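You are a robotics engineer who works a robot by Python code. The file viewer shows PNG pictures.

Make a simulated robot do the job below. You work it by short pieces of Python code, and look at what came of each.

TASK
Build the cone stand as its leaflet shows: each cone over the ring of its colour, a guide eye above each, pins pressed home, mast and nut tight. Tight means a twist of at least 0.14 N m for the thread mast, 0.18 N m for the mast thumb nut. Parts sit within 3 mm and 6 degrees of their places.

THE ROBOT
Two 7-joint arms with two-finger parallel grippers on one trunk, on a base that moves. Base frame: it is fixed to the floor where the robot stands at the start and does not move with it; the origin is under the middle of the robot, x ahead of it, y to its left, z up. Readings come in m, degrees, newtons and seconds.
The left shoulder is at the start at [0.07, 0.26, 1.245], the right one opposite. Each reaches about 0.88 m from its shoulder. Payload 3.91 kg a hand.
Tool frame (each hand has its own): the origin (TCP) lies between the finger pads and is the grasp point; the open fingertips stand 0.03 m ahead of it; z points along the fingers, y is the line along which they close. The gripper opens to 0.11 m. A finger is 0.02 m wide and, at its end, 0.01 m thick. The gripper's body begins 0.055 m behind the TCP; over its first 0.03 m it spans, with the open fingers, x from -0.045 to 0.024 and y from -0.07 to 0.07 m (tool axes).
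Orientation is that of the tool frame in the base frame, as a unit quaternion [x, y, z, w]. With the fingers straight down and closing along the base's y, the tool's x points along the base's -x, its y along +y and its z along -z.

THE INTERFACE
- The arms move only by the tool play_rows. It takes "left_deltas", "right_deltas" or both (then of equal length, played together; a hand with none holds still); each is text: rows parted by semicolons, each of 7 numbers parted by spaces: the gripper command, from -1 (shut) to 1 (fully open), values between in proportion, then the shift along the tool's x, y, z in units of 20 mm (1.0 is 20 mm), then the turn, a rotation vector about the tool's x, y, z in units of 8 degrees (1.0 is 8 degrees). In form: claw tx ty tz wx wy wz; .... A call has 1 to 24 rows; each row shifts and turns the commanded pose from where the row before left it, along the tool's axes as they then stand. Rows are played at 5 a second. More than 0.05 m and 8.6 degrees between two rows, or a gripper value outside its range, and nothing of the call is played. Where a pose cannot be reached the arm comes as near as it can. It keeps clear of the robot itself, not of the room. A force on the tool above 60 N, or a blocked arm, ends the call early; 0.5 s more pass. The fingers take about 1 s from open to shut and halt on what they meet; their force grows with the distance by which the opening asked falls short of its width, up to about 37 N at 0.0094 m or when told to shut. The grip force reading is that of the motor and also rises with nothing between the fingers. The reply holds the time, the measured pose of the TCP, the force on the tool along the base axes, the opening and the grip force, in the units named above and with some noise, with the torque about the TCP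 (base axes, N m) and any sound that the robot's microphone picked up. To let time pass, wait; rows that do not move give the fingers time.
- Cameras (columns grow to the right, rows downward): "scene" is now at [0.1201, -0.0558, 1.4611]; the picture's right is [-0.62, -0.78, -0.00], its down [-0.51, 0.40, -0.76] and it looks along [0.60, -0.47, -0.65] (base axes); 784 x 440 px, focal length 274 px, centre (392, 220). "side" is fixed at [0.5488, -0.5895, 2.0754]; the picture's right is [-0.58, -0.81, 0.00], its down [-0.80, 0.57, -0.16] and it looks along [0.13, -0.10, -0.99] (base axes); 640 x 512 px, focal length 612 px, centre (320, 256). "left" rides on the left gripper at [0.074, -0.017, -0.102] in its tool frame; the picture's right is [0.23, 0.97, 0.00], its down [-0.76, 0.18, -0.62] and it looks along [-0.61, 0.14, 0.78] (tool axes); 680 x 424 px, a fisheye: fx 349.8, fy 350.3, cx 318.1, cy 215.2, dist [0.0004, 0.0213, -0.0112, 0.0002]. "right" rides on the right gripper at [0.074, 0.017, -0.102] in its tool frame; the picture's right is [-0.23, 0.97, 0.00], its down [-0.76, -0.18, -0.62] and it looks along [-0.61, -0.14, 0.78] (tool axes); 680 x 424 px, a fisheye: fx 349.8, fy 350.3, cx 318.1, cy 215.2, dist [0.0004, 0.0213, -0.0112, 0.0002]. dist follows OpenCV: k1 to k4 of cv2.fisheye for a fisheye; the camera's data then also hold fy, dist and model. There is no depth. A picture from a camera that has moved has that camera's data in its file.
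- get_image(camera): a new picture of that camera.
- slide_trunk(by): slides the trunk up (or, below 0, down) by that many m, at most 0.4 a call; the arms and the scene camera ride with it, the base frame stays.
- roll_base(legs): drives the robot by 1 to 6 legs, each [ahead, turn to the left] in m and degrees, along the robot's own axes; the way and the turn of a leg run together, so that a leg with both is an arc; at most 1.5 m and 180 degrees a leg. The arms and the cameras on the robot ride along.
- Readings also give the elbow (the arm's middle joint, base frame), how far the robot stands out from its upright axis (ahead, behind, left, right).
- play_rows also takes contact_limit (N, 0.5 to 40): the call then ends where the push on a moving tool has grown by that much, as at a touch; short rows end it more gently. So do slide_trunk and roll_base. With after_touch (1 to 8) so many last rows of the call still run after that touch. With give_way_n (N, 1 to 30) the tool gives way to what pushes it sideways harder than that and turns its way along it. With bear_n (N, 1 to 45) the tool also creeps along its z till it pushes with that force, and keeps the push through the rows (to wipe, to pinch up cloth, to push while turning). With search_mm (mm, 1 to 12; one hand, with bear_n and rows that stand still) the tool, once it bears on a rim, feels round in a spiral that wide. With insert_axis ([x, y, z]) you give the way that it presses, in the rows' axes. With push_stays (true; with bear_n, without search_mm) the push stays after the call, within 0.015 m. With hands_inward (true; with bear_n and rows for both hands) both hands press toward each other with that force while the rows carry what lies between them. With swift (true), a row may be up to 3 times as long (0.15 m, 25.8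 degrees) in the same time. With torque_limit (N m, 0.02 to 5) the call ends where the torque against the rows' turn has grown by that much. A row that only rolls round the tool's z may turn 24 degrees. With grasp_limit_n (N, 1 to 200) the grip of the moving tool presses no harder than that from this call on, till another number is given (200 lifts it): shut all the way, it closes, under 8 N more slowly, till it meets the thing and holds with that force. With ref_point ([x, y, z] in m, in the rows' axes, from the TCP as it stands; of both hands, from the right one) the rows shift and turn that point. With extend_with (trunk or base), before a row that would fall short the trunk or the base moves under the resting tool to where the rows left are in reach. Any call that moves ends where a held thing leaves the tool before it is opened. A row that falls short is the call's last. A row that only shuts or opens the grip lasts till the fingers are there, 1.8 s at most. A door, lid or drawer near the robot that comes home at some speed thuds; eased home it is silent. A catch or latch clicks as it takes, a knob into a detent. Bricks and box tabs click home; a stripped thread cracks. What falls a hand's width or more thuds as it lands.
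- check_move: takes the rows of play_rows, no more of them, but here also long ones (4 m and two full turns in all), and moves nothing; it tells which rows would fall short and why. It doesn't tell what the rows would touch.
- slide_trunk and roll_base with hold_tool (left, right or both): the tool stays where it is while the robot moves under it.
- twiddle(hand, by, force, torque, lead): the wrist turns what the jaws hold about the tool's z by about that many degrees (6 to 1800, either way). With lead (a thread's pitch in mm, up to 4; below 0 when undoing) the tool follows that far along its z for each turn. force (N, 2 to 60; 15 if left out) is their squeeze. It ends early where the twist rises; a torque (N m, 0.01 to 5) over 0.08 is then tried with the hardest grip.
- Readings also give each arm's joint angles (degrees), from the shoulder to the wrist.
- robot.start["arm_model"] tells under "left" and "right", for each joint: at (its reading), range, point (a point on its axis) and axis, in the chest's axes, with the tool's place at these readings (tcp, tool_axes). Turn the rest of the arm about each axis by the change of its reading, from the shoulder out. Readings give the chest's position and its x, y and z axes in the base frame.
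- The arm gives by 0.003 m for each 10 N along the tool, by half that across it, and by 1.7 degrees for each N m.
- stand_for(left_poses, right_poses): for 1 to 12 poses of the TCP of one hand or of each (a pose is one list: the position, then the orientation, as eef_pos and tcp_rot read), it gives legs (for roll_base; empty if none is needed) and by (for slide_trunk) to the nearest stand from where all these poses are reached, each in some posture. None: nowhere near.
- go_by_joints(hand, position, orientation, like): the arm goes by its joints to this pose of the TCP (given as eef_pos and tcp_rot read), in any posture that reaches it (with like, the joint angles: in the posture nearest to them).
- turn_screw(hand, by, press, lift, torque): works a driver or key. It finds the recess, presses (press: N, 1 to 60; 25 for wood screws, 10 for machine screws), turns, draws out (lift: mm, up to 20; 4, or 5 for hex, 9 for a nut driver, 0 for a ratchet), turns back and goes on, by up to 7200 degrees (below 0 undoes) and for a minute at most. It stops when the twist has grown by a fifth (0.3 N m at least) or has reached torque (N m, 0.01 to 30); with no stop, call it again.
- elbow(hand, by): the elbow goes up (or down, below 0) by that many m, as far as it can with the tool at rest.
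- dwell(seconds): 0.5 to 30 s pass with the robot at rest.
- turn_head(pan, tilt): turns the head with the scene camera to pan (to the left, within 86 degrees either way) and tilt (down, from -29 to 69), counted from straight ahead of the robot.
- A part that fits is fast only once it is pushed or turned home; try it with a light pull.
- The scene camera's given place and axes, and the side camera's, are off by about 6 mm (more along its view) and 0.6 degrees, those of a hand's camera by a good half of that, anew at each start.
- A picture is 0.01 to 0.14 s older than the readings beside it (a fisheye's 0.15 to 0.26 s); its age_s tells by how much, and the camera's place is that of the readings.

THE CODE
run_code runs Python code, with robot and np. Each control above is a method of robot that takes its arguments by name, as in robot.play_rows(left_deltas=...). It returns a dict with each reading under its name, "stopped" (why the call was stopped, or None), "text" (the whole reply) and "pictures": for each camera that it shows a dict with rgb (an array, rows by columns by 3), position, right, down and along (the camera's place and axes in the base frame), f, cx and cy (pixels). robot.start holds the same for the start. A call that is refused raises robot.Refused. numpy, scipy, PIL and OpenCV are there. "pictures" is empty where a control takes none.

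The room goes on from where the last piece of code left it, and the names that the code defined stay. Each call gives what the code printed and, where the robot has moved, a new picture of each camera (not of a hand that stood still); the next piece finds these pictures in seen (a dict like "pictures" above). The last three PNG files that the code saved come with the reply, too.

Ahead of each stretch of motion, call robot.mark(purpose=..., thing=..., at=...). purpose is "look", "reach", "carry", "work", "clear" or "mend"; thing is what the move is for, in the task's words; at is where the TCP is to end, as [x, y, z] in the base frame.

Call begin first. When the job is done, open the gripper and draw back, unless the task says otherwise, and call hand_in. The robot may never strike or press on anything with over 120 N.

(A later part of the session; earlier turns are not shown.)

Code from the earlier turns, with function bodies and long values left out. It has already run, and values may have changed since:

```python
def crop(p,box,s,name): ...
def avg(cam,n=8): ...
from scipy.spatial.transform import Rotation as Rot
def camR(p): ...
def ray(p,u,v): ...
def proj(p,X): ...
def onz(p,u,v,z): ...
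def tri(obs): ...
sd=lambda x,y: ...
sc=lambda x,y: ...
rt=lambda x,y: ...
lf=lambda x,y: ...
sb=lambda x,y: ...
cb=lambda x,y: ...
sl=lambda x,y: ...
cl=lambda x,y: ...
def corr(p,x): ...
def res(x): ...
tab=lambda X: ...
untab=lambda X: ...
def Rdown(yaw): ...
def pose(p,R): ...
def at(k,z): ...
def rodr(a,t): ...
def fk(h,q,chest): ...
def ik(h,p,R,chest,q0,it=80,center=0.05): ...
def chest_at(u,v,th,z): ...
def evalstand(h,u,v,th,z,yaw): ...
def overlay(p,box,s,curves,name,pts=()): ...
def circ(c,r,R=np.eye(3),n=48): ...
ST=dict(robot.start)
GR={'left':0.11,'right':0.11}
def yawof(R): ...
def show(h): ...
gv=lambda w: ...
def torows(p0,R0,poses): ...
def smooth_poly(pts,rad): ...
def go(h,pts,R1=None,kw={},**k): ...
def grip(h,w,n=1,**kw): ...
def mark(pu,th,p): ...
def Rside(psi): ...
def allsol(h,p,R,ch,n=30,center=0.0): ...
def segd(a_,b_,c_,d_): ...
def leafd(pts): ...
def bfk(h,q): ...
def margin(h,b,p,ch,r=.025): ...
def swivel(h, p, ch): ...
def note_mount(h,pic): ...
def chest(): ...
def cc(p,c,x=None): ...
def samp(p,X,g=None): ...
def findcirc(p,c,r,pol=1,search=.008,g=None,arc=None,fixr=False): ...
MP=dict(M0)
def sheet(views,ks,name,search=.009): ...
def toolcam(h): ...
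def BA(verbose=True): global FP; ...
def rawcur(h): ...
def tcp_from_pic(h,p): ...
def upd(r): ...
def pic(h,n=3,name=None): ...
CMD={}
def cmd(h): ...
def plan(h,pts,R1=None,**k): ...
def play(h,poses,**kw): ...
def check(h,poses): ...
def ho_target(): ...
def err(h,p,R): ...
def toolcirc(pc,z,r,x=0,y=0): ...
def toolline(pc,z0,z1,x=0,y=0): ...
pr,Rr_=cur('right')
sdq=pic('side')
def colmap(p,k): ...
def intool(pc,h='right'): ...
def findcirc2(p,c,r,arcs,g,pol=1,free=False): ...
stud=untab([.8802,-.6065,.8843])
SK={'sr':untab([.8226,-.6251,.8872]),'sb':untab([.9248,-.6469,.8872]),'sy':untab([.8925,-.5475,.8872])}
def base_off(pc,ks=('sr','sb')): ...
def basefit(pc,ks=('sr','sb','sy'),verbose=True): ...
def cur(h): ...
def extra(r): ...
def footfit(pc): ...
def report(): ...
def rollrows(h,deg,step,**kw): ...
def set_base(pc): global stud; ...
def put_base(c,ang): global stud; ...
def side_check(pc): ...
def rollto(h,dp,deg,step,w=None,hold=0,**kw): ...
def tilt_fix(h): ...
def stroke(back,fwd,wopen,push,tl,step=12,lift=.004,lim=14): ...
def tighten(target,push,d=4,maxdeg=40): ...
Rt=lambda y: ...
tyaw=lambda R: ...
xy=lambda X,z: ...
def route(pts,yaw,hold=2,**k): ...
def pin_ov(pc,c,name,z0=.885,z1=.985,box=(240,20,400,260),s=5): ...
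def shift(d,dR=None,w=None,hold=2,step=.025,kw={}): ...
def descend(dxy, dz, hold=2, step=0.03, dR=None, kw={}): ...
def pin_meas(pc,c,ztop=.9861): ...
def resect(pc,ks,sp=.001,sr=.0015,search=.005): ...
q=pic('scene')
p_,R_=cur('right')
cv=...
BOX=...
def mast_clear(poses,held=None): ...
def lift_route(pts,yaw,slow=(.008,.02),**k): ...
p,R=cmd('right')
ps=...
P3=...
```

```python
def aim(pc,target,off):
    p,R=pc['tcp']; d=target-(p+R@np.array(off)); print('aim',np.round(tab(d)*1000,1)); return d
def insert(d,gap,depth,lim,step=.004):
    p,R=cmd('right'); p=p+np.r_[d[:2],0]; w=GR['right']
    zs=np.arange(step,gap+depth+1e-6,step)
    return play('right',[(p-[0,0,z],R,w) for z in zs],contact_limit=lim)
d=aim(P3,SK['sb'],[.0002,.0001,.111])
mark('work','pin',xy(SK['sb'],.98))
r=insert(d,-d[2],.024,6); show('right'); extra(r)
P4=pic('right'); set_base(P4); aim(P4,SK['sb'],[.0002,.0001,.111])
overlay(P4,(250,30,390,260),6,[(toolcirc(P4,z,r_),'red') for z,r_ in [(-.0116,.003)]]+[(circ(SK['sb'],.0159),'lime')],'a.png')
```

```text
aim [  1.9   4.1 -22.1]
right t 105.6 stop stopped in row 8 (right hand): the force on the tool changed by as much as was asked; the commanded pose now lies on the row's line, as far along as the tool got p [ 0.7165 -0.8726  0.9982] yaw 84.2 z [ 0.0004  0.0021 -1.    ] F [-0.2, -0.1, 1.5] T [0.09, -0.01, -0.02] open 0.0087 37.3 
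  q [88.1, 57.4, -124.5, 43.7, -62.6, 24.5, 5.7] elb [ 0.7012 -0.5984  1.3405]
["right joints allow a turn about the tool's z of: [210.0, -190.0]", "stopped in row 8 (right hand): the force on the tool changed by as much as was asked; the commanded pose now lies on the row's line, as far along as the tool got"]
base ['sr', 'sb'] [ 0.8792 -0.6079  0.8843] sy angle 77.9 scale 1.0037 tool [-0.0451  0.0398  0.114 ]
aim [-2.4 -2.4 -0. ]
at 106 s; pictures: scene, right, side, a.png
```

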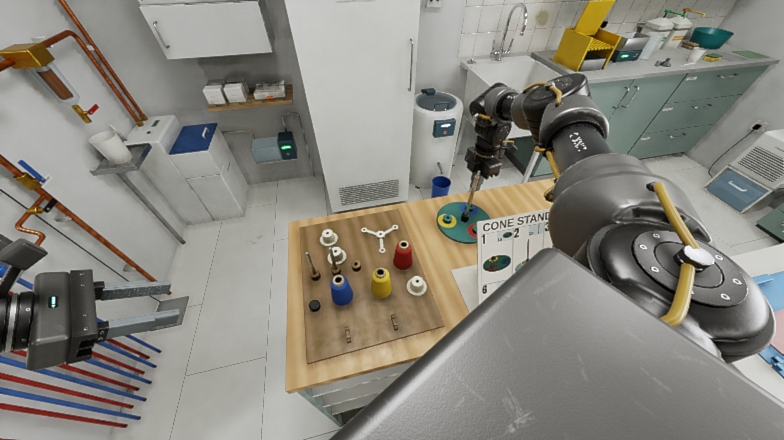

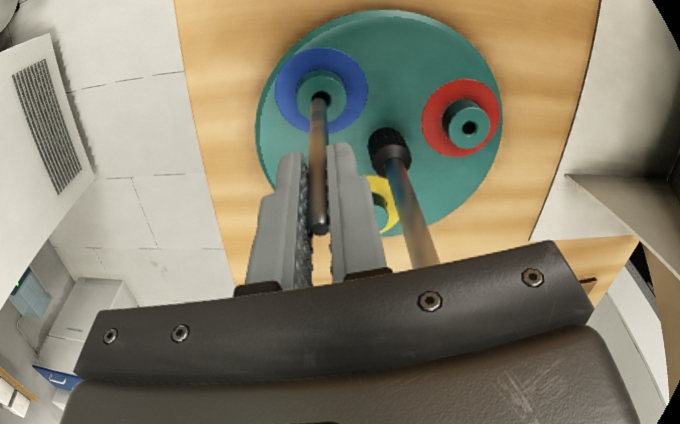

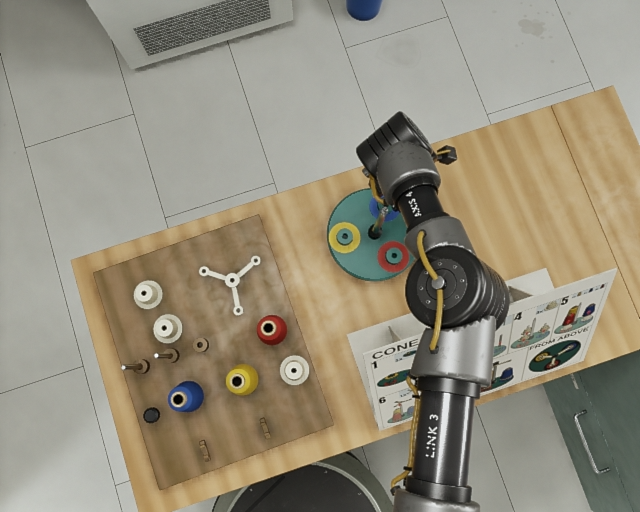

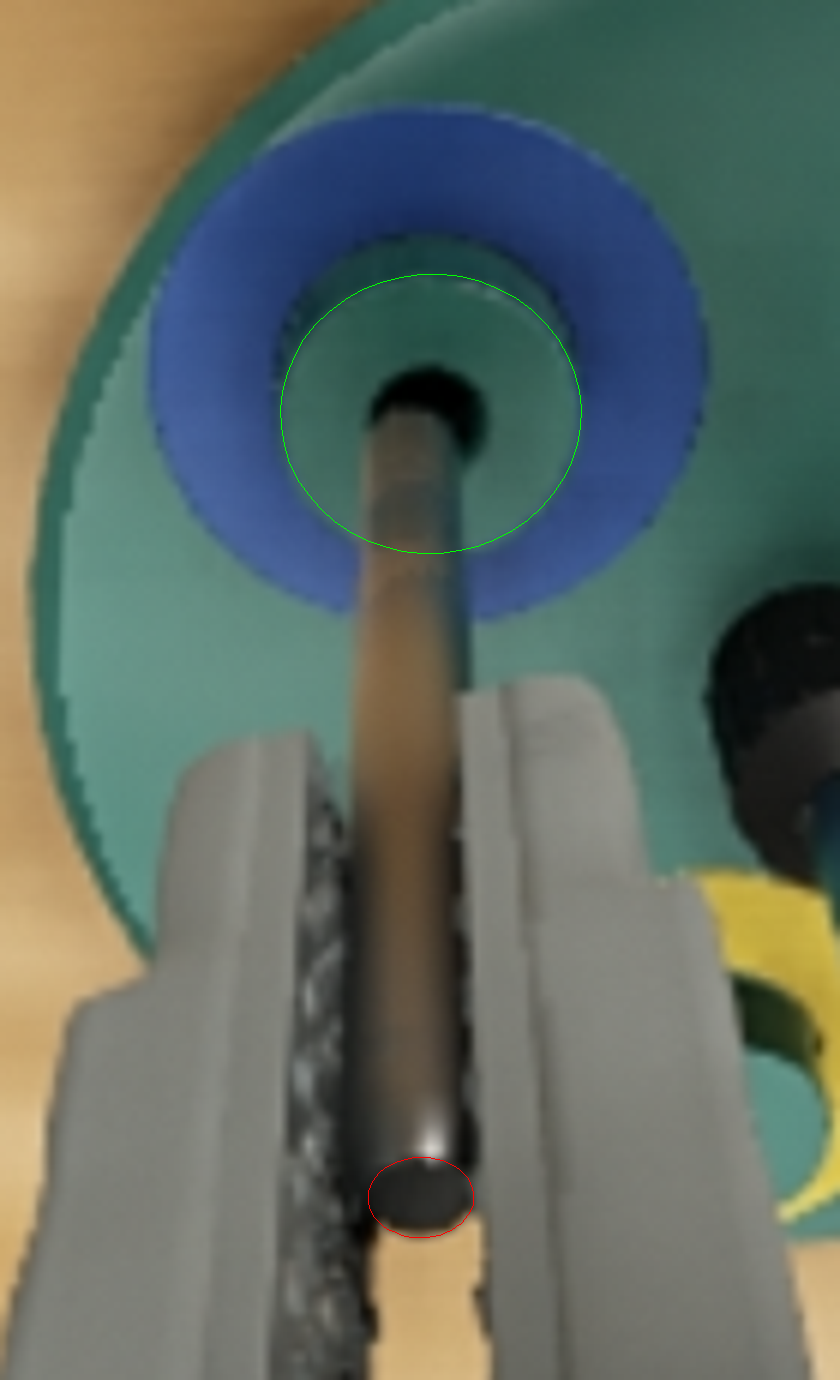

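```python
d=aim(P4,SK['sb'],[.0002,.0001,.111]); p,R=cmd('right'); p=p+np.r_[d[:2],.0007]
play('right',[(p,R,0)]*3); show('right')
P5=pic('right'); set_base(P5); d=aim(P5,SK['sb'],[.0002,.0001,.111])
if np.linalg.norm(d[:2])<.0016:
    r=insert(d*.7,0,.024,6,step=.003); show('right'); extra(r)
    P6=pic('right'); set_base(P6); aim(P6,SK['sb'],[.0002,.0001,.111])
```

```text
aim [-2.4 -2.4 -0. ]
right t 106.5 stop None p [ 0.7135 -0.8731  0.9991] yaw 84.3 z [ 0.0011 -0.0018 -1.    ] F [0.6, 0.5, 0.6] T [-0.01, 0.0, 0.0] open 0.0087 36.8 
  q [88.4, 58.3, -124.1, 45.0, -62.6, 23.5, 5.8] elb [ 0.6996 -0.6066  1.3485]
base ['sr', 'sb'] [ 0.8792 -0.6065  0.8843] sy angle 78.1 scale 1.0043 tool [-0.0478  0.0366  0.1147]
aim [ 0.4  0.8 -0.9]
right t 108.5 stop stopped in row 8 (right hand): the force on the tool changed by as much as was asked; the commanded pose now lies on the row's line, as far along as the tool got p [ 0.7142 -0.8729  0.983 ] yaw 84.3 z [ 0.0024  0.0003 -1.    ] F [1.5, -1.9, 0.6] T [-0.04, -0.08, 0.03] open 0.0087 36.9 
  q [85.5, 57.4, -123.6, 43.2, -60.5, 24.3, 6.2] elb [ 0.6974 -0.5995  1.3351]
["right joints allow a turn about the tool's z of: [200.0, -190.0]", 'heard: snap', "stopped in row 8 (right hand): the force on the tool changed by as much as was asked; the commanded pose now lies on the row's line, as far along as the tool got"]
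base ['sr', 'sb'] [ 0.8793 -0.6063  0.8843] sy angle 78.0 scale 1.0061 tool [-0.0475  0.0372  0.0986]
aim [-0.3  0.4 15.2]
at 108 s; pictures: scene, right, side
```

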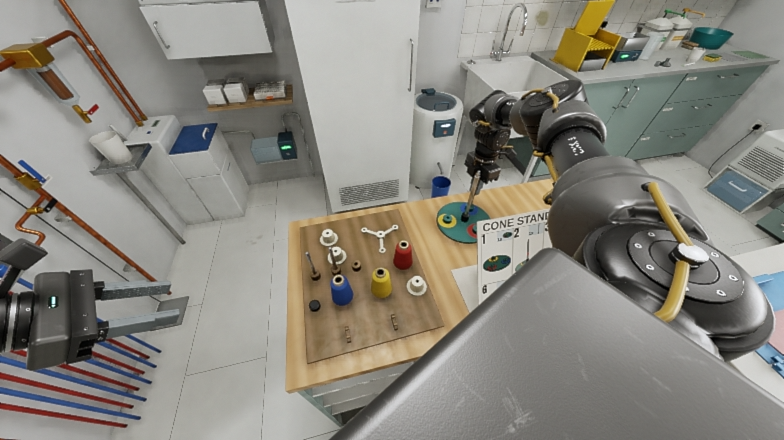

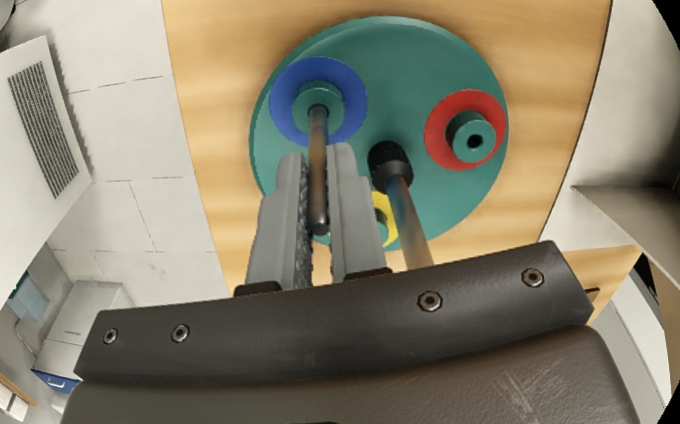

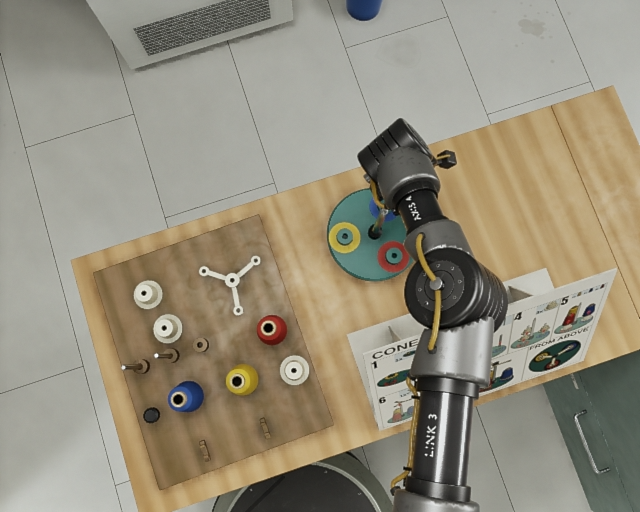

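```python
def press_pull(f=22):
    z0=cur('right')[0][2]; p,R=cmd('right')
    r=play('right',[(p,R,0)]*4,bear_n=f); show('right'); extra(r); z1=cur('right')[0][2]
    p,R=cmd('right'); fz=ST['right_wrist_force'][2]
    up=fz*.00054+.002
    r=play('right',[(p+[0,0,up*.6],R,0)]+[(p+[0,0,up],R,0)]*4); show('right'); extra(r); print('z',z0,z1,cur('right')[0][2]); CMD.pop('right')
press_pull()
P7=pic('right'); set_base(P7)
overlay(P7,(250,30,390,260),6,[(toolcirc(P7,z,r_),'red') for z,r_ in [(-.0116,.003)]]+[(circ(SK['sb'],.0159),'lime')],'a.png')
```

```text
right t 109.4 stop None p [ 0.7136 -0.8728  0.9826] yaw 84.1 z [ 0.0054 -0.0053 -1.    ] F [2.6, -5.5, 19.4] T [-0.01, 0.06, -0.03] open 0.0087 37.0 
  q [84.9, 56.9, -123.6, 42.3, -60.2, 24.7, 6.1] elb [ 0.7016 -0.5983  1.331 ]
['right_mean force: [2.46, -3.56, 13.04]', "right joints allow a turn about the tool's z of: [210.0, -190.0]"]
right t 110.5 stop None p [ 0.7142 -0.8733  0.9828] yaw 84.3 z [ 0.0014  0.0014 -1.    ] F [0.9, 1.2, -6.1] T [0.07, -0.12, -0.05] open 0.0087 37.4 
  q [85.5, 57.6, -123.2, 43.4, -60.8, 24.1, 6.0] elb [ 0.6981 -0.601   1.3338]
['right_mean force: [1.54, 0.86, -5.07]', "right joints allow a turn about the tool's z of: [210.0, -190.0]"]
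z 0.9829574769264976 0.9826128061327679 0.9827922902252975
base ['sr', 'sb'] [ 0.8793 -0.6066  0.8843] sy angle 78.0 scale 1.0057 tool [-0.0474  0.0373  0.0985]
at 111 s; pictures: scene, side, a.png
```

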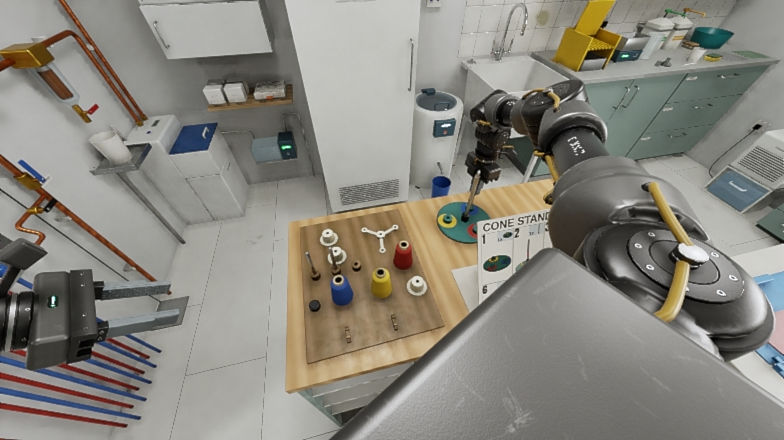

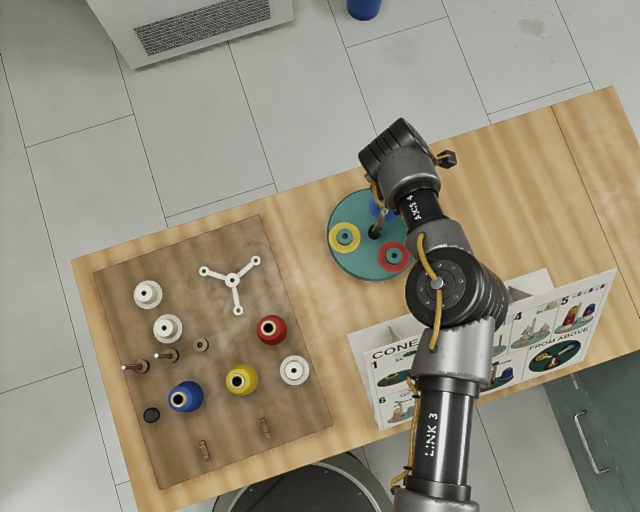

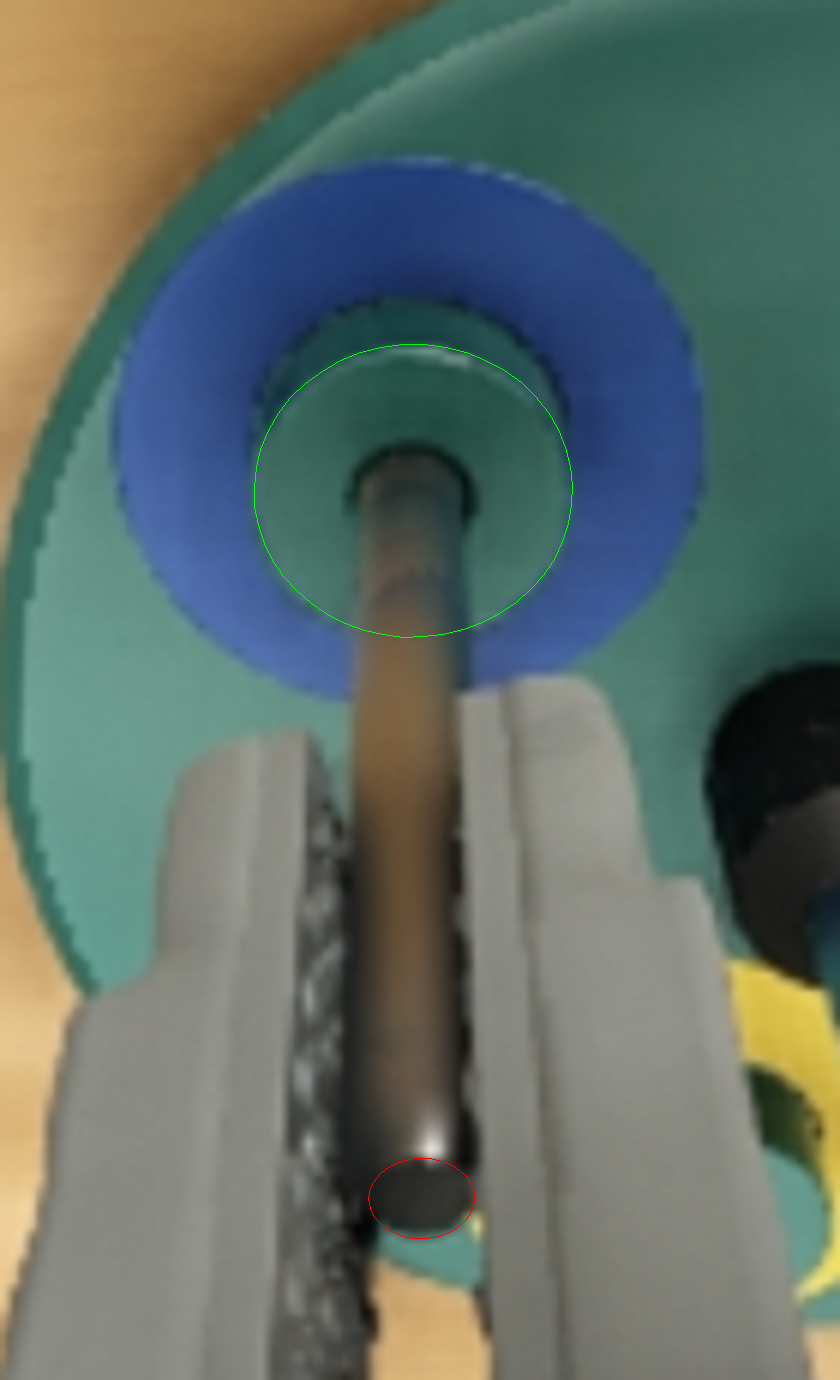

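```python
def rebase():
    p,R=cur('right'); CMD['right']=(p-np.array([0,0,ST['right_wrist_force'][2]*.0005]),R)
def release_route(w,pts,yaw,n=2,wn=None,**k):
    p,R=cmd('right'); GR['right']=w
    return [(p,R,w)]*n+route(pts,yaw,w=wn,wat=.4,**k)
rebase(); p,R=cmd('right')
for k in ['p1','p2']: MP[k][2]=.9872
ps=release_route(.028,[xy(p,1.14),untab([.92,-.5,1.145]),xy(MP['p2'],1.10),xy(MP['p2'],1.028)],160,rad=[.025,.08,.06],rot=(.25,.88))
print(mast_clear(ps))
if check('right',ps) and mast_clear(ps)[0]>.005:
    mark('reach','pin',xy(MP['p2'],.977)); r=play('right',ps); show('right'); print(err('right',*cmd('right')))
    P8=pic('right'); Q=resect(P8,['h1','h2','h3','yel','blu'])
    X,r_,s_=findcirc(Q,MP['p2'],.003,pol=-1,search=.004,g=Q['rgb'][...,2].astype(float),fixr=True); print(tab(X),s_); d=aim(Q,X,[0,0,.04])
    pin_ov(Q,X,'a.png',.889,.9872)
```

```text
(np.float64(0.0122), 1)
23 every row is in reach
right t 117.0 stop None p [ 0.7177 -0.359   1.0263] yaw 144.3 z [ 0.0026 -0.0032 -1.    ] F [0.4, -0.4, 0.0] T [0.0, -0.02, 0.0] open 0.0279 0.1 
  q [95.7, 20.3, -117.8, 90.0, -64.3, 5.2, 22.6] elb [ 0.7483 -0.3639  1.3896]
(array([-2.14, -1.65,  1.73]), array([-0.06,  0.23, -0.04]))
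resect ['h2', 'h3', 'yel'] [ 0.5 -0.8 -1.   0.4 -0.4  0. ] 0.24
[ 0.7891 -0.1535  0.9872] 5.742244733044348
aim [ 0.1 -1.8  1.9]
at 117 s; pictures: scene, right, side, a.png
```

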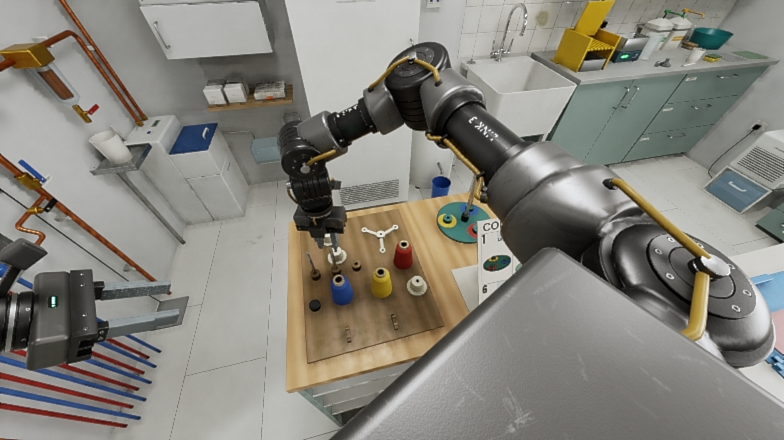

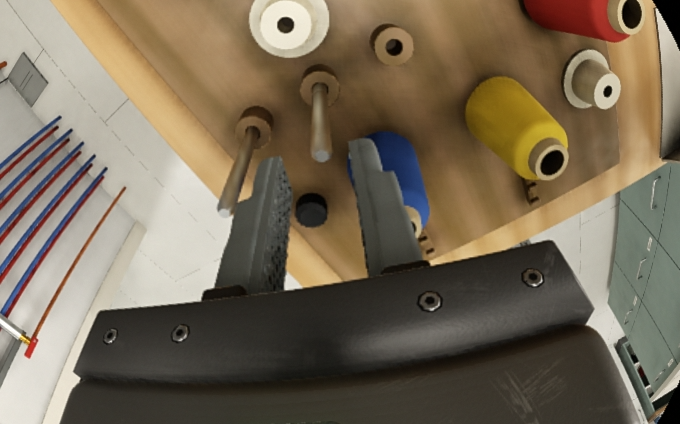

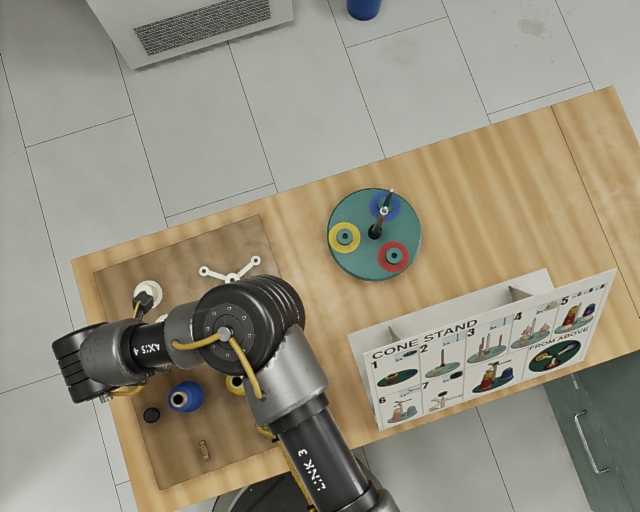

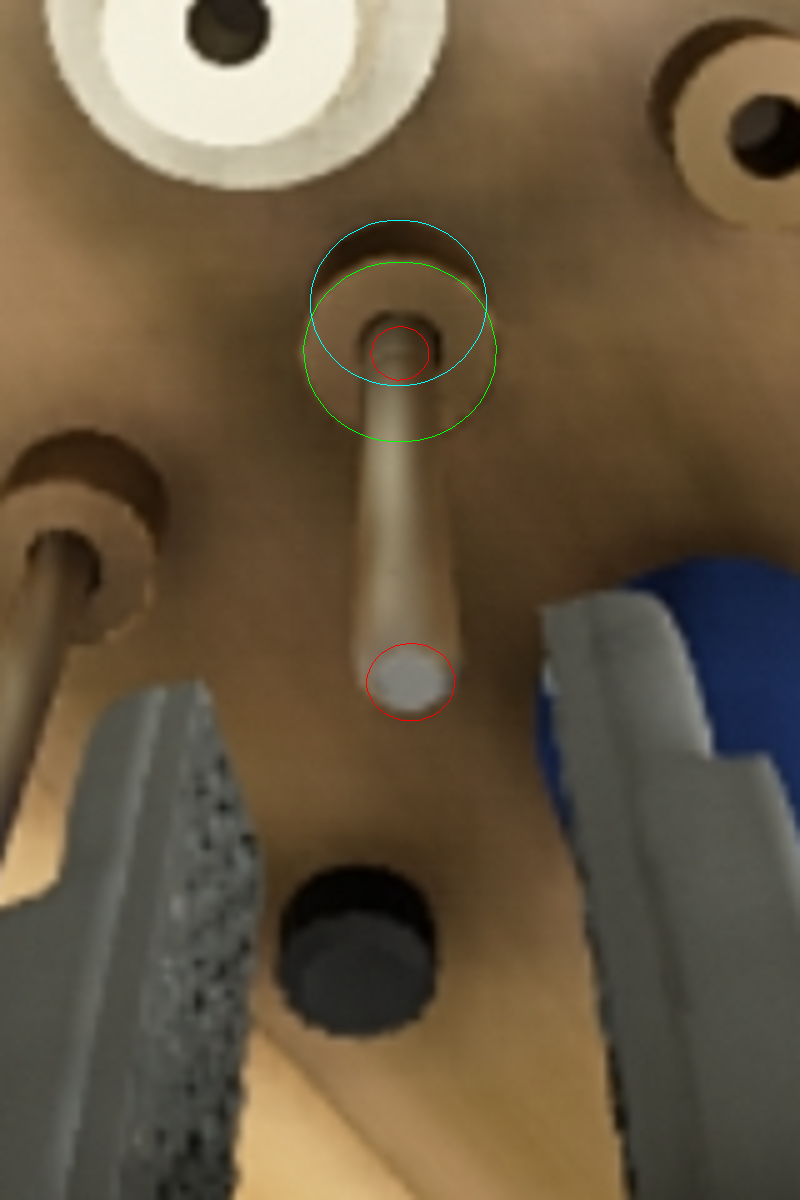

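```python
descend(d*.7,Q['tcp'][0][2]-.976,hold=1)
def pin_in_hand(pc):
    q=intool(pc); best=max([findcirc(q,[0,0,-.0116],.003,pol=pl,search=.004,fixr=True) for pl in (1,-1)],key=lambda x:x[2]); print('pin top',best); return best[0]
o=pin_in_hand(pic('right'))
if abs(o[1])<.002 and abs(o[0])<.0035:
    grip('right',0.0); show('right'); p,R=cmd('right')
    ps=lift_route([xy(p,1.125),untab([.81,-.45,1.135]),xy(SK['sr'],1.125),xy(SK['sr'],1.007)],163,rad=[.03,.08,.03],hold=3)
    print(mast_clear(ps,(.005,.112)))
    if check('right',ps) and min(mast_clear(ps,(.005,.112)))>.006:
        mark('carry','pin',xy(SK['sr'],1.0)); r=play('right',ps); show('right'); extra(r)
        P9=pic('right'); set_base(P9); d=aim(P9,SK['sr'],[0,0,.111])
        overlay(P9,(250,30,390,260),6,[(toolcirc(P9,z,r_),'red') for z,r_ in [(-.0116,.003),(.111,.003),(.108,.0048)]]+[(circ(SK['sr'],.0159),'lime')],'a.png')
```

```text
pin top (array([-0.0013, -0.0044, -0.0116]), 0.003, np.float64(3.5116512079166675))
at 118 s; pictures: scene, right, side
```

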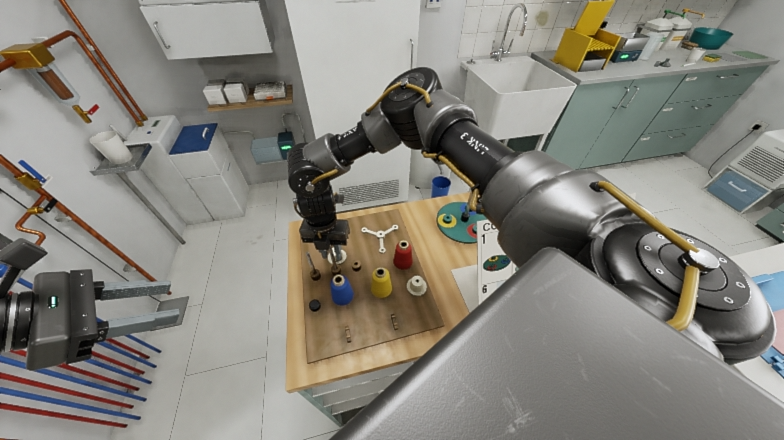

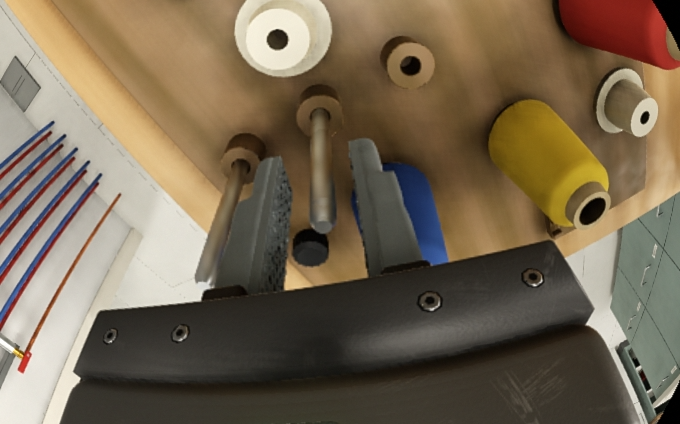

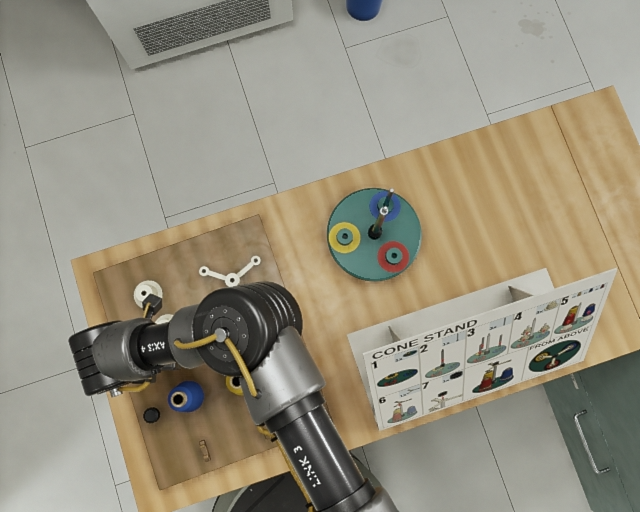

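```python
grip('right',0.0); show('right'); p,R=cmd('right')
ps=lift_route([xy(p,1.125),untab([.81,-.45,1.135]),xy(SK['sr'],1.125),xy(SK['sr'],1.007)],163,rad=[.03,.08,.03],hold=3)
print(mast_clear(ps,(.005,.112)))
if check('right',ps) and min(mast_clear(ps,(.005,.112)))>.006:
    mark('carry','pin',xy(SK['sr'],1.0)); r=play('right',ps); show('right'); extra(r)
    P9=pic('right'); set_base(P9); d=aim(P9,SK['sr'],[0,0,.111])
    overlay(P9,(250,30,390,260),6,[(toolcirc(P9,z,r_),'red') for z,r_ in [(-.0116,.003),(.111,.003),(.108,.0048)]]+[(circ(SK['sr'],.0159),'lime')],'a.png')
```

```text
right t 118.8 stop None p [ 0.7182 -0.3606  0.9782] yaw 144.3 z [ 0.0023 -0.0023 -1.    ] F [0.4, 0.2, -0.3] T [0.01, 0.02, -0.01] open 0.0089 36.4 
  q [90.5, 19.3, -119.2, 85.7, -61.2, 2.4, 19.9] elb [ 0.7498 -0.3534  1.3549]
(np.float64(0.0181), np.float64(0.0462))
24 every row is in reach
right t 123.7 stop None p [ 0.6204 -0.824   1.0053] yaw 147.0 z [-0.0007 -0.0003 -1.    ] F [0.5, 0.4, 0.7] T [0.01, -0.02, 0.0] open 0.0089 37.0 
  q [98.0, 77.0, -122.9, 84.9, -65.2, 3.9, -41.5] elb [ 0.6186 -0.697   1.3697]
['right_mean force: [-0.22, -0.26, -0.23]', "right joints allow a turn about the tool's z of: [210.0, -130.0]"]
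base ['sr', 'sy'] [ 0.8797 -0.6066  0.8843] sy angle 77.8 scale 1.0075 tool [ 0.0511 -0.0352  0.121 ]
aim [ 2.1  0.1 -7.1]
at 124 s; pictures: scene, right, side, a.png
```

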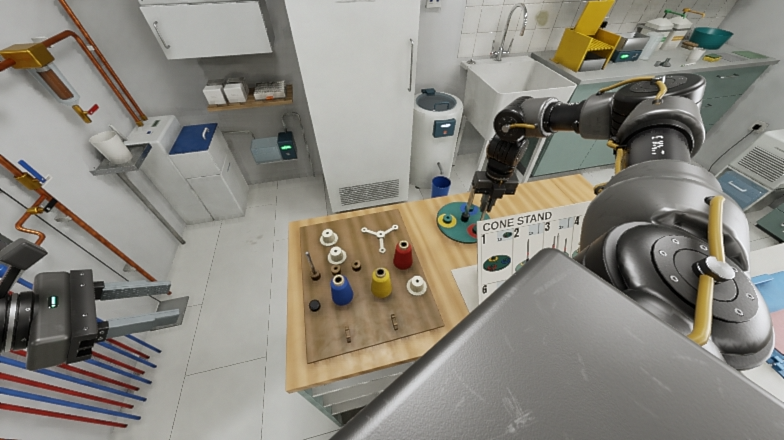

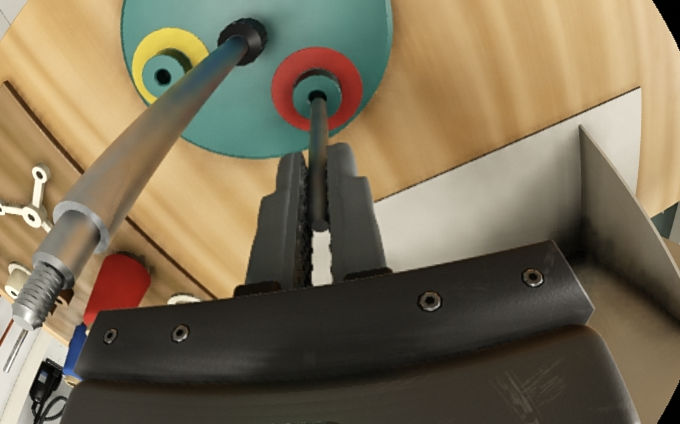

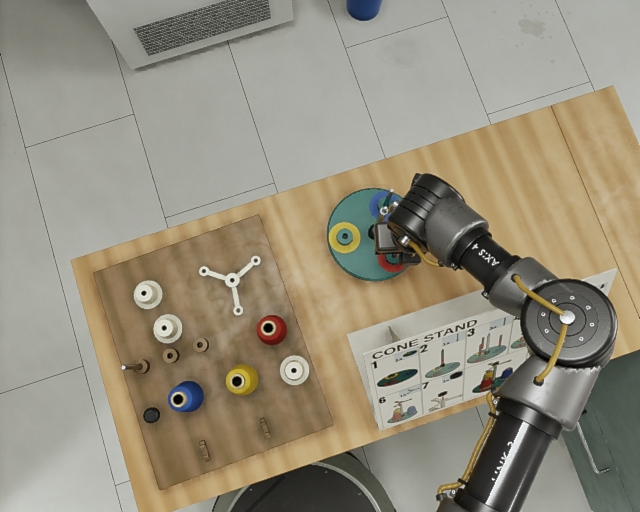

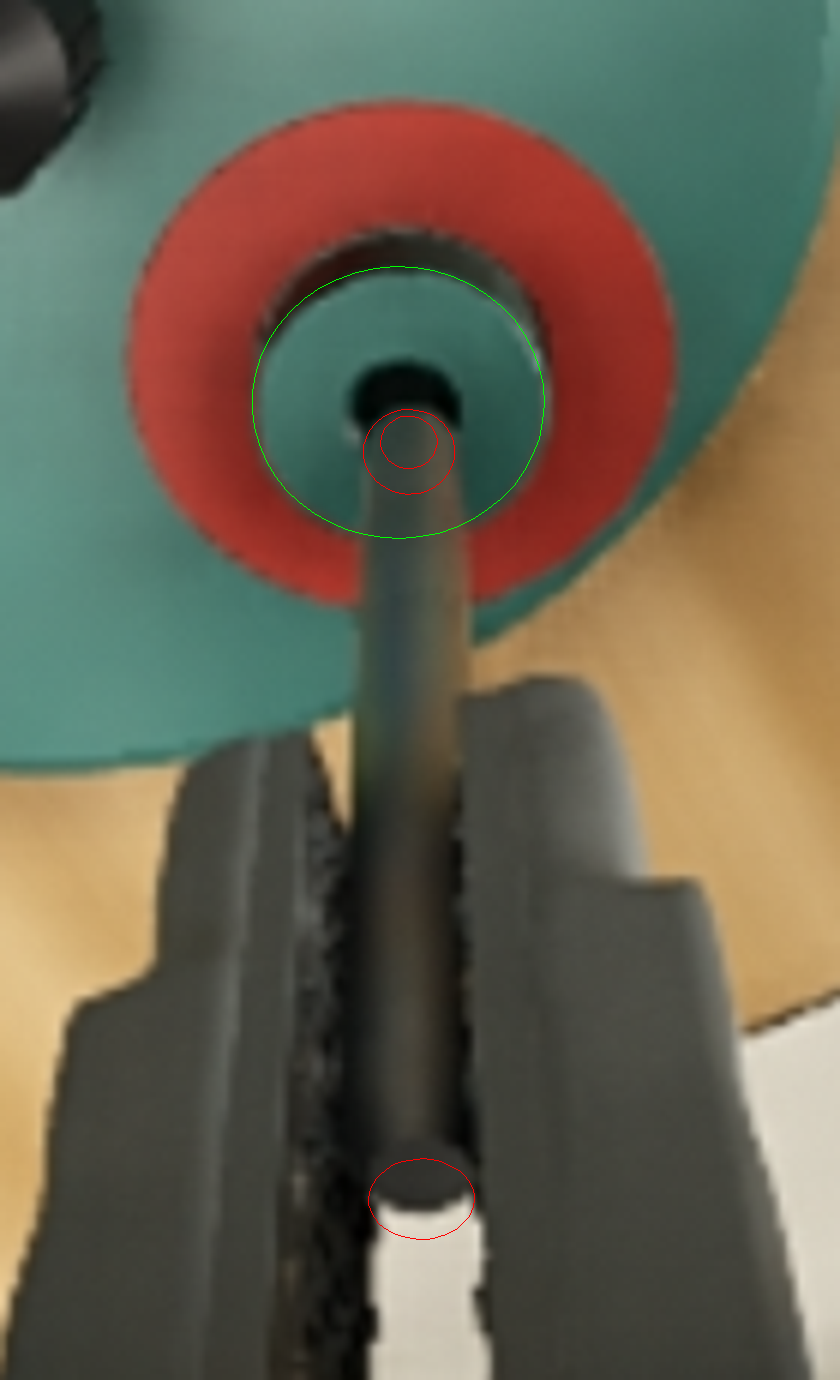

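```python
def socket_tool(pc,k,dz=.0012):
    p,R=pc['tcp']; X=basefit(pc,ks=(k,))[k]; o=pc['position']; X=o+(X-o)*(X[2]+dz-o[2])/(X[2]-o[2])
    return X+[0,0,.014]
d=aim(P9,socket_tool(P9,'sr',.0016),[.0002,.0003,.113])
mark('work','pin',xy(SK['sr'],.984))
p,R=cmd('right'); p=p+np.r_[d[:2]*.8,0]
r=play('right',[(p-[0,0,z],R,0) for z in [.001,.003]+list(np.arange(.006,.031,.003))],contact_limit=7); show('right'); extra(r)
P10=pic('right'); d=aim(P10,socket_tool(P10,'sr'),[.0002,.0003,.113])
if d[2]>.012: press_pull()
```

```text
sr 52 [ 0.8223 -0.6252  0.8732] 0.0315 0.14
aim [ 2.2 -0.1 -3.5]
right t 126.5 stop stopped in row 11 (right hand): the force on the tool changed by as much as was asked; the commanded pose now lies on the row's line, as far along as the tool got p [ 0.6221 -0.825   0.984 ] yaw 147.0 z [ 0.0013 -0.0036 -1.    ] F [-1.0, -1.8, 0.4] T [-0.05, -0.01, 0.01] open 0.0089 36.9 
  q [94.1, 75.5, -123.0, 83.2, -61.3, 4.1, -41.2] elb [ 0.6261 -0.6933  1.3617]
["right joints allow a turn about the tool's z of: [210.0, -130.0]", 'heard: snap', "stopped in row 11 (right hand): the force on the tool changed by as much as was asked; the commanded pose now lies on the row's line, as far along as the tool got"]
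sr 49 [ 0.8224 -0.6259  0.8732] 0.0314 0.14
aim [-0.   0.  17.4]
right t 127.4 stop None p [ 0.6219 -0.8246  0.9842] yaw 146.9 z [ 0.0023 -0.0089 -1.    ] F [-0.9, -6.9, 20.9] T [-0.11, 0.16, 0.01] open 0.0089 37.0 
  q [93.7, 75.2, -122.9, 82.7, -61.0, 4.1, -41.2] elb [ 0.6238 -0.6906  1.3636]
['right_mean force: [-1.67, -5.98, 14.76]', "right joints allow a turn about the tool's z of: [220.0, -130.0]"]
right t 128.6 stop None p [ 0.6241 -0.8234  0.9905] yaw 146.9 z [-0.0062 -0.0083 -0.9999] F [-1.3, -2.0, -0.2] T [-0.22, 0.16, 0.02] open 0.0089 37.2 
  q [94.6, 75.5, -122.4, 83.4, -62.8, 3.8, -41.1] elb [ 0.6274 -0.6917  1.3632]
['right_mean force: [-1.57, -1.64, -0.63]', "right joints allow a turn about the tool's z of: [210.0, -130.0]", 'heard: pop']
z 0.9839872811694845 0.9842087176031542 0.9904587112822696
at 129 s; pictures: scene, right, side
```

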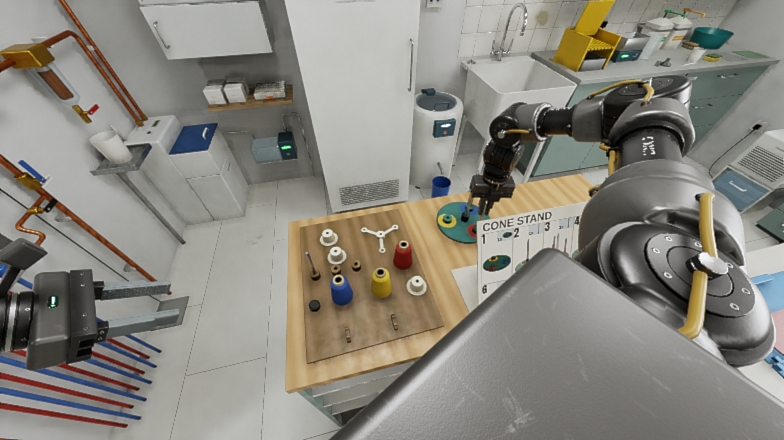

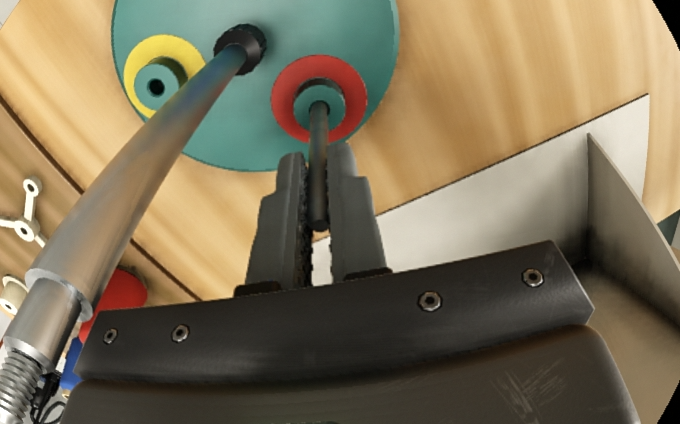

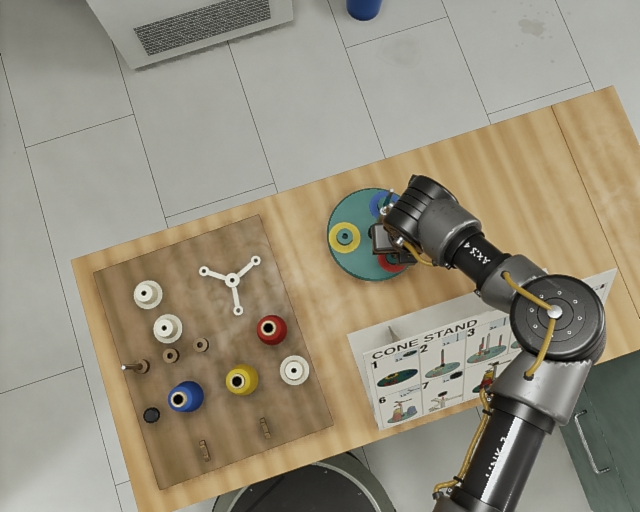

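```python
mark('mend','pin',xy(SK['sr'],.984))
p,R=cmd('right'); R2_=Rot.from_rotvec(tilt_fix('right')*.5).as_matrix()@R
pb=p+R[:,2]*.113; p2=pb-R2_[:,2]*.113
play('right',[(p2+[0,0,z],R2_,0) for z in (.007,.014,.017,.017,.017)]); show('right')
P11=pic('right'); d=aim(P11,socket_tool(P11,'sr'),[.0002,.0003,.113])
overlay(P11,(250,30,390,260),6,[(toolcirc(P11,z,r_),'red') for z,r_ in [(-.0096,.003),(.113,.003),(.110,.0048)]],'a.png')
```

```text
right t 129.7 stop None p [ 0.6223 -0.824   1.0065] yaw 147.2 z [ 0.005   0.0047 -1.    ] F [-0.5, -0.5, -1.2] T [-0.04, 0.0, 0.03] open 0.0089 37.4 
  q [97.1, 77.3, -121.2, 84.7, -65.5, 3.9, -42.0] elb [ 0.6155 -0.6978  1.3654]
sr 52 [ 0.8224 -0.6261  0.8732] 0.0313 0.13
aim [-0.  -2.1 -5.1]
at 130 s; pictures: scene, right, side, a.png
```

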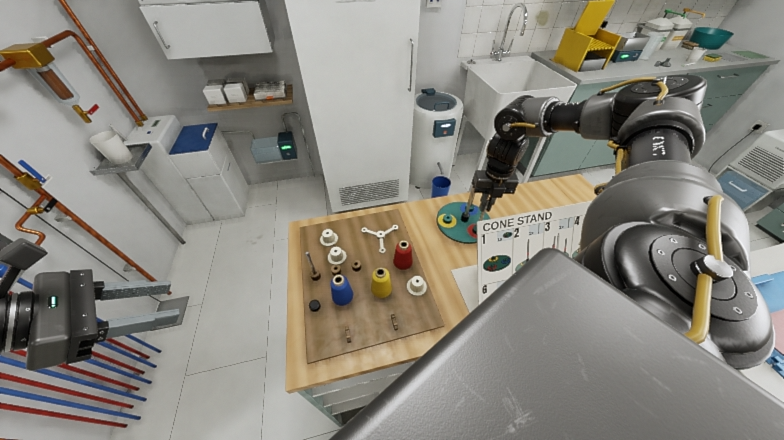

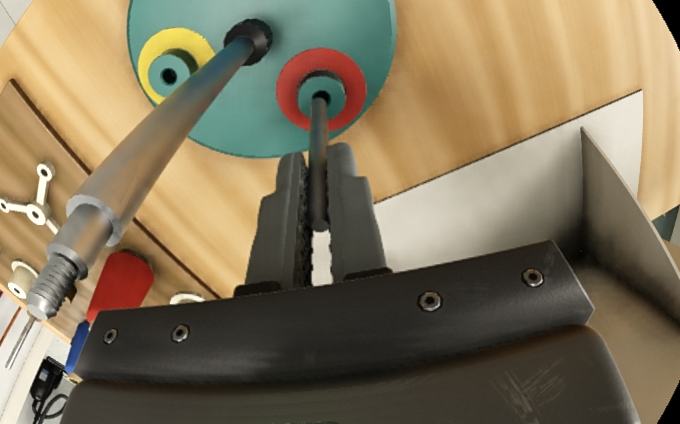

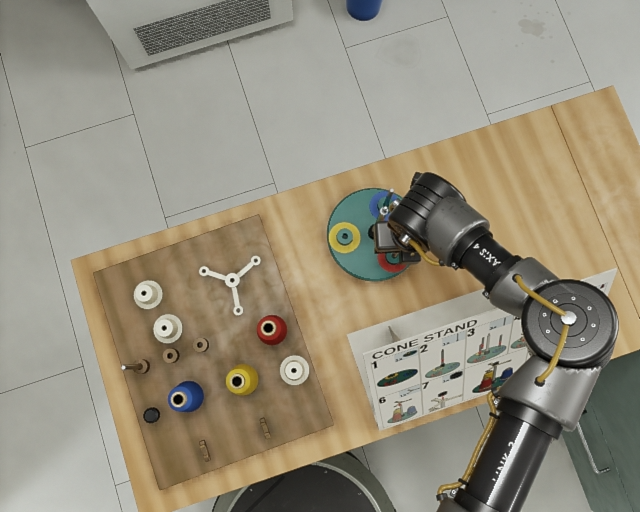

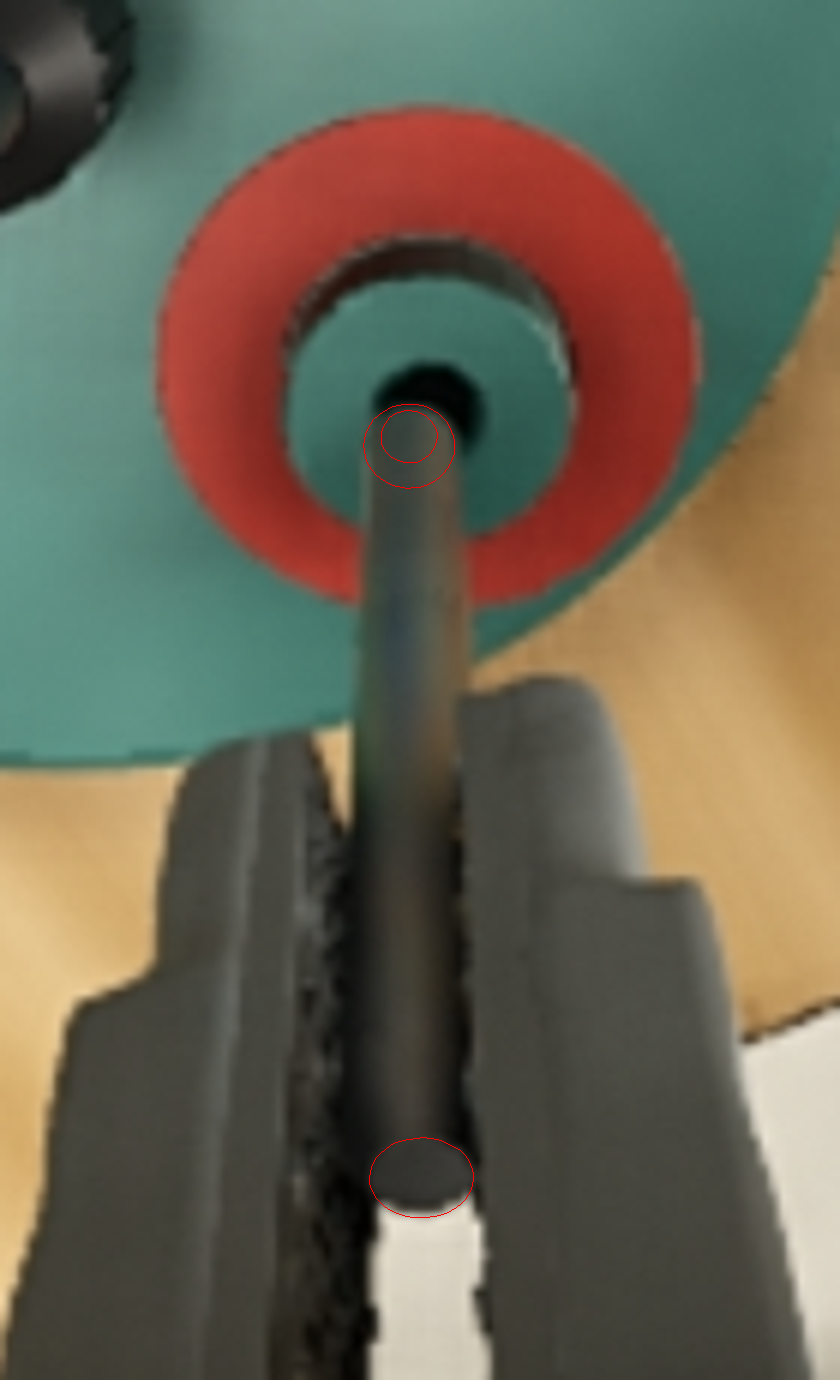

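```python
def push_pin(d,L,gain=.85):
    p,R=cmd('right'); R2_=Rot.from_rotvec(tilt_fix('right')*.6).as_matrix()@R
    p=p+R[:,2]*L+np.r_[d[:2]*gain,0]-R2_[:,2]*L; gap=-d[2]
    zs=[gap*.2,gap*.6]+list(np.arange(gap+.001,gap+.034,.003))
    r=play('right',[(p-[0,0,z],R2_,0) for z in zs],contact_limit=13); show('right'); extra(r); return r
def pull_test():
    z0=cur('right')[0][2]
    for dz in (.0014,.0007,.0007):
        p,R=cmd('right'); r=play('right',[(p+[0,0,dz],R,0)]*4); show('right'); extra(r)
        if r['right_mean force'][2]<-2 or 'pop' in r['text']: break
    print('rise',cur('right')[0][2]-z0)
r=push_pin(d,.113)
if 'snap' in r['text']: pull_test()
```

```text
right t 132.5 stop stopped in row 12 (right hand): the force on the tool changed by as much as was asked; the commanded pose now lies on the row's line, as far along as the tool got p [ 0.6221 -0.8253  0.9844] yaw 147.2 z [ 0.0022  0.0001 -1.    ] F [-0.8, 0.7, 1.3] T [-0.03, 0.04, -0.02] open 0.0089 36.7 
  q [93.0, 75.8, -121.4, 82.7, -61.6, 4.2, -42.0] elb [ 0.6245 -0.691   1.3567]
["right joints allow a turn about the tool's z of: [220.0, -130.0]", 'heard: snap', "stopped in row 12 (right hand): the force on the tool changed by as much as was asked; the commanded pose now lies on the row's line, as far along as the tool got"]
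right t 133.4 stop None p [ 0.6221 -0.8256  0.9844] yaw 147.2 z [ 0.002   0.0021 -1.    ] F [-1.4, 2.4, 0.7] T [-0.02, 0.02, -0.03] open 0.0089 37.0 
  q [92.9, 75.8, -121.4, 82.6, -61.6, 4.4, -42.2] elb [ 0.6245 -0.691   1.3567]
['right_mean force: [-1.16, 2.57, 0.16]', "right joints allow a turn about the tool's z of: [220.0, -130.0]"]
right t 134.3 stop None p [ 0.6222 -0.8255  0.9844] yaw 147.2 z [ 0.0017  0.0018 -1.    ] F [-1.4, 2.9, -1.3] T [-0.05, 0.03, 0.01] open 0.0089 36.9 
  q [93.0, 75.8, -121.4, 82.7, -61.6, 4.3, -42.2] elb [ 0.6245 -0.691   1.3567]
['right_mean force: [-1.72, 2.29, -1.82]', "right joints allow a turn about the tool's z of: [220.0, -130.0]"]
right t 135.2 stop None p [ 0.6222 -0.8252  0.9845] yaw 147.2 z [ 0.0004  0.0015 -1.    ] F [-1.7, 3.3, -2.4] T [-0.04, 0.0, 0.02] open 0.0089 36.8 
  q [93.0, 75.8, -121.4, 82.7, -61.7, 4.3, -42.2] elb [ 0.6245 -0.691   1.3567]
['right_mean force: [-1.85, 1.94, -1.75]', "right joints allow a turn about the tool's z of: [220.0, -130.0]"]
rise 0.0001249131118683522
at 135 s; pictures: scene, right, side
```

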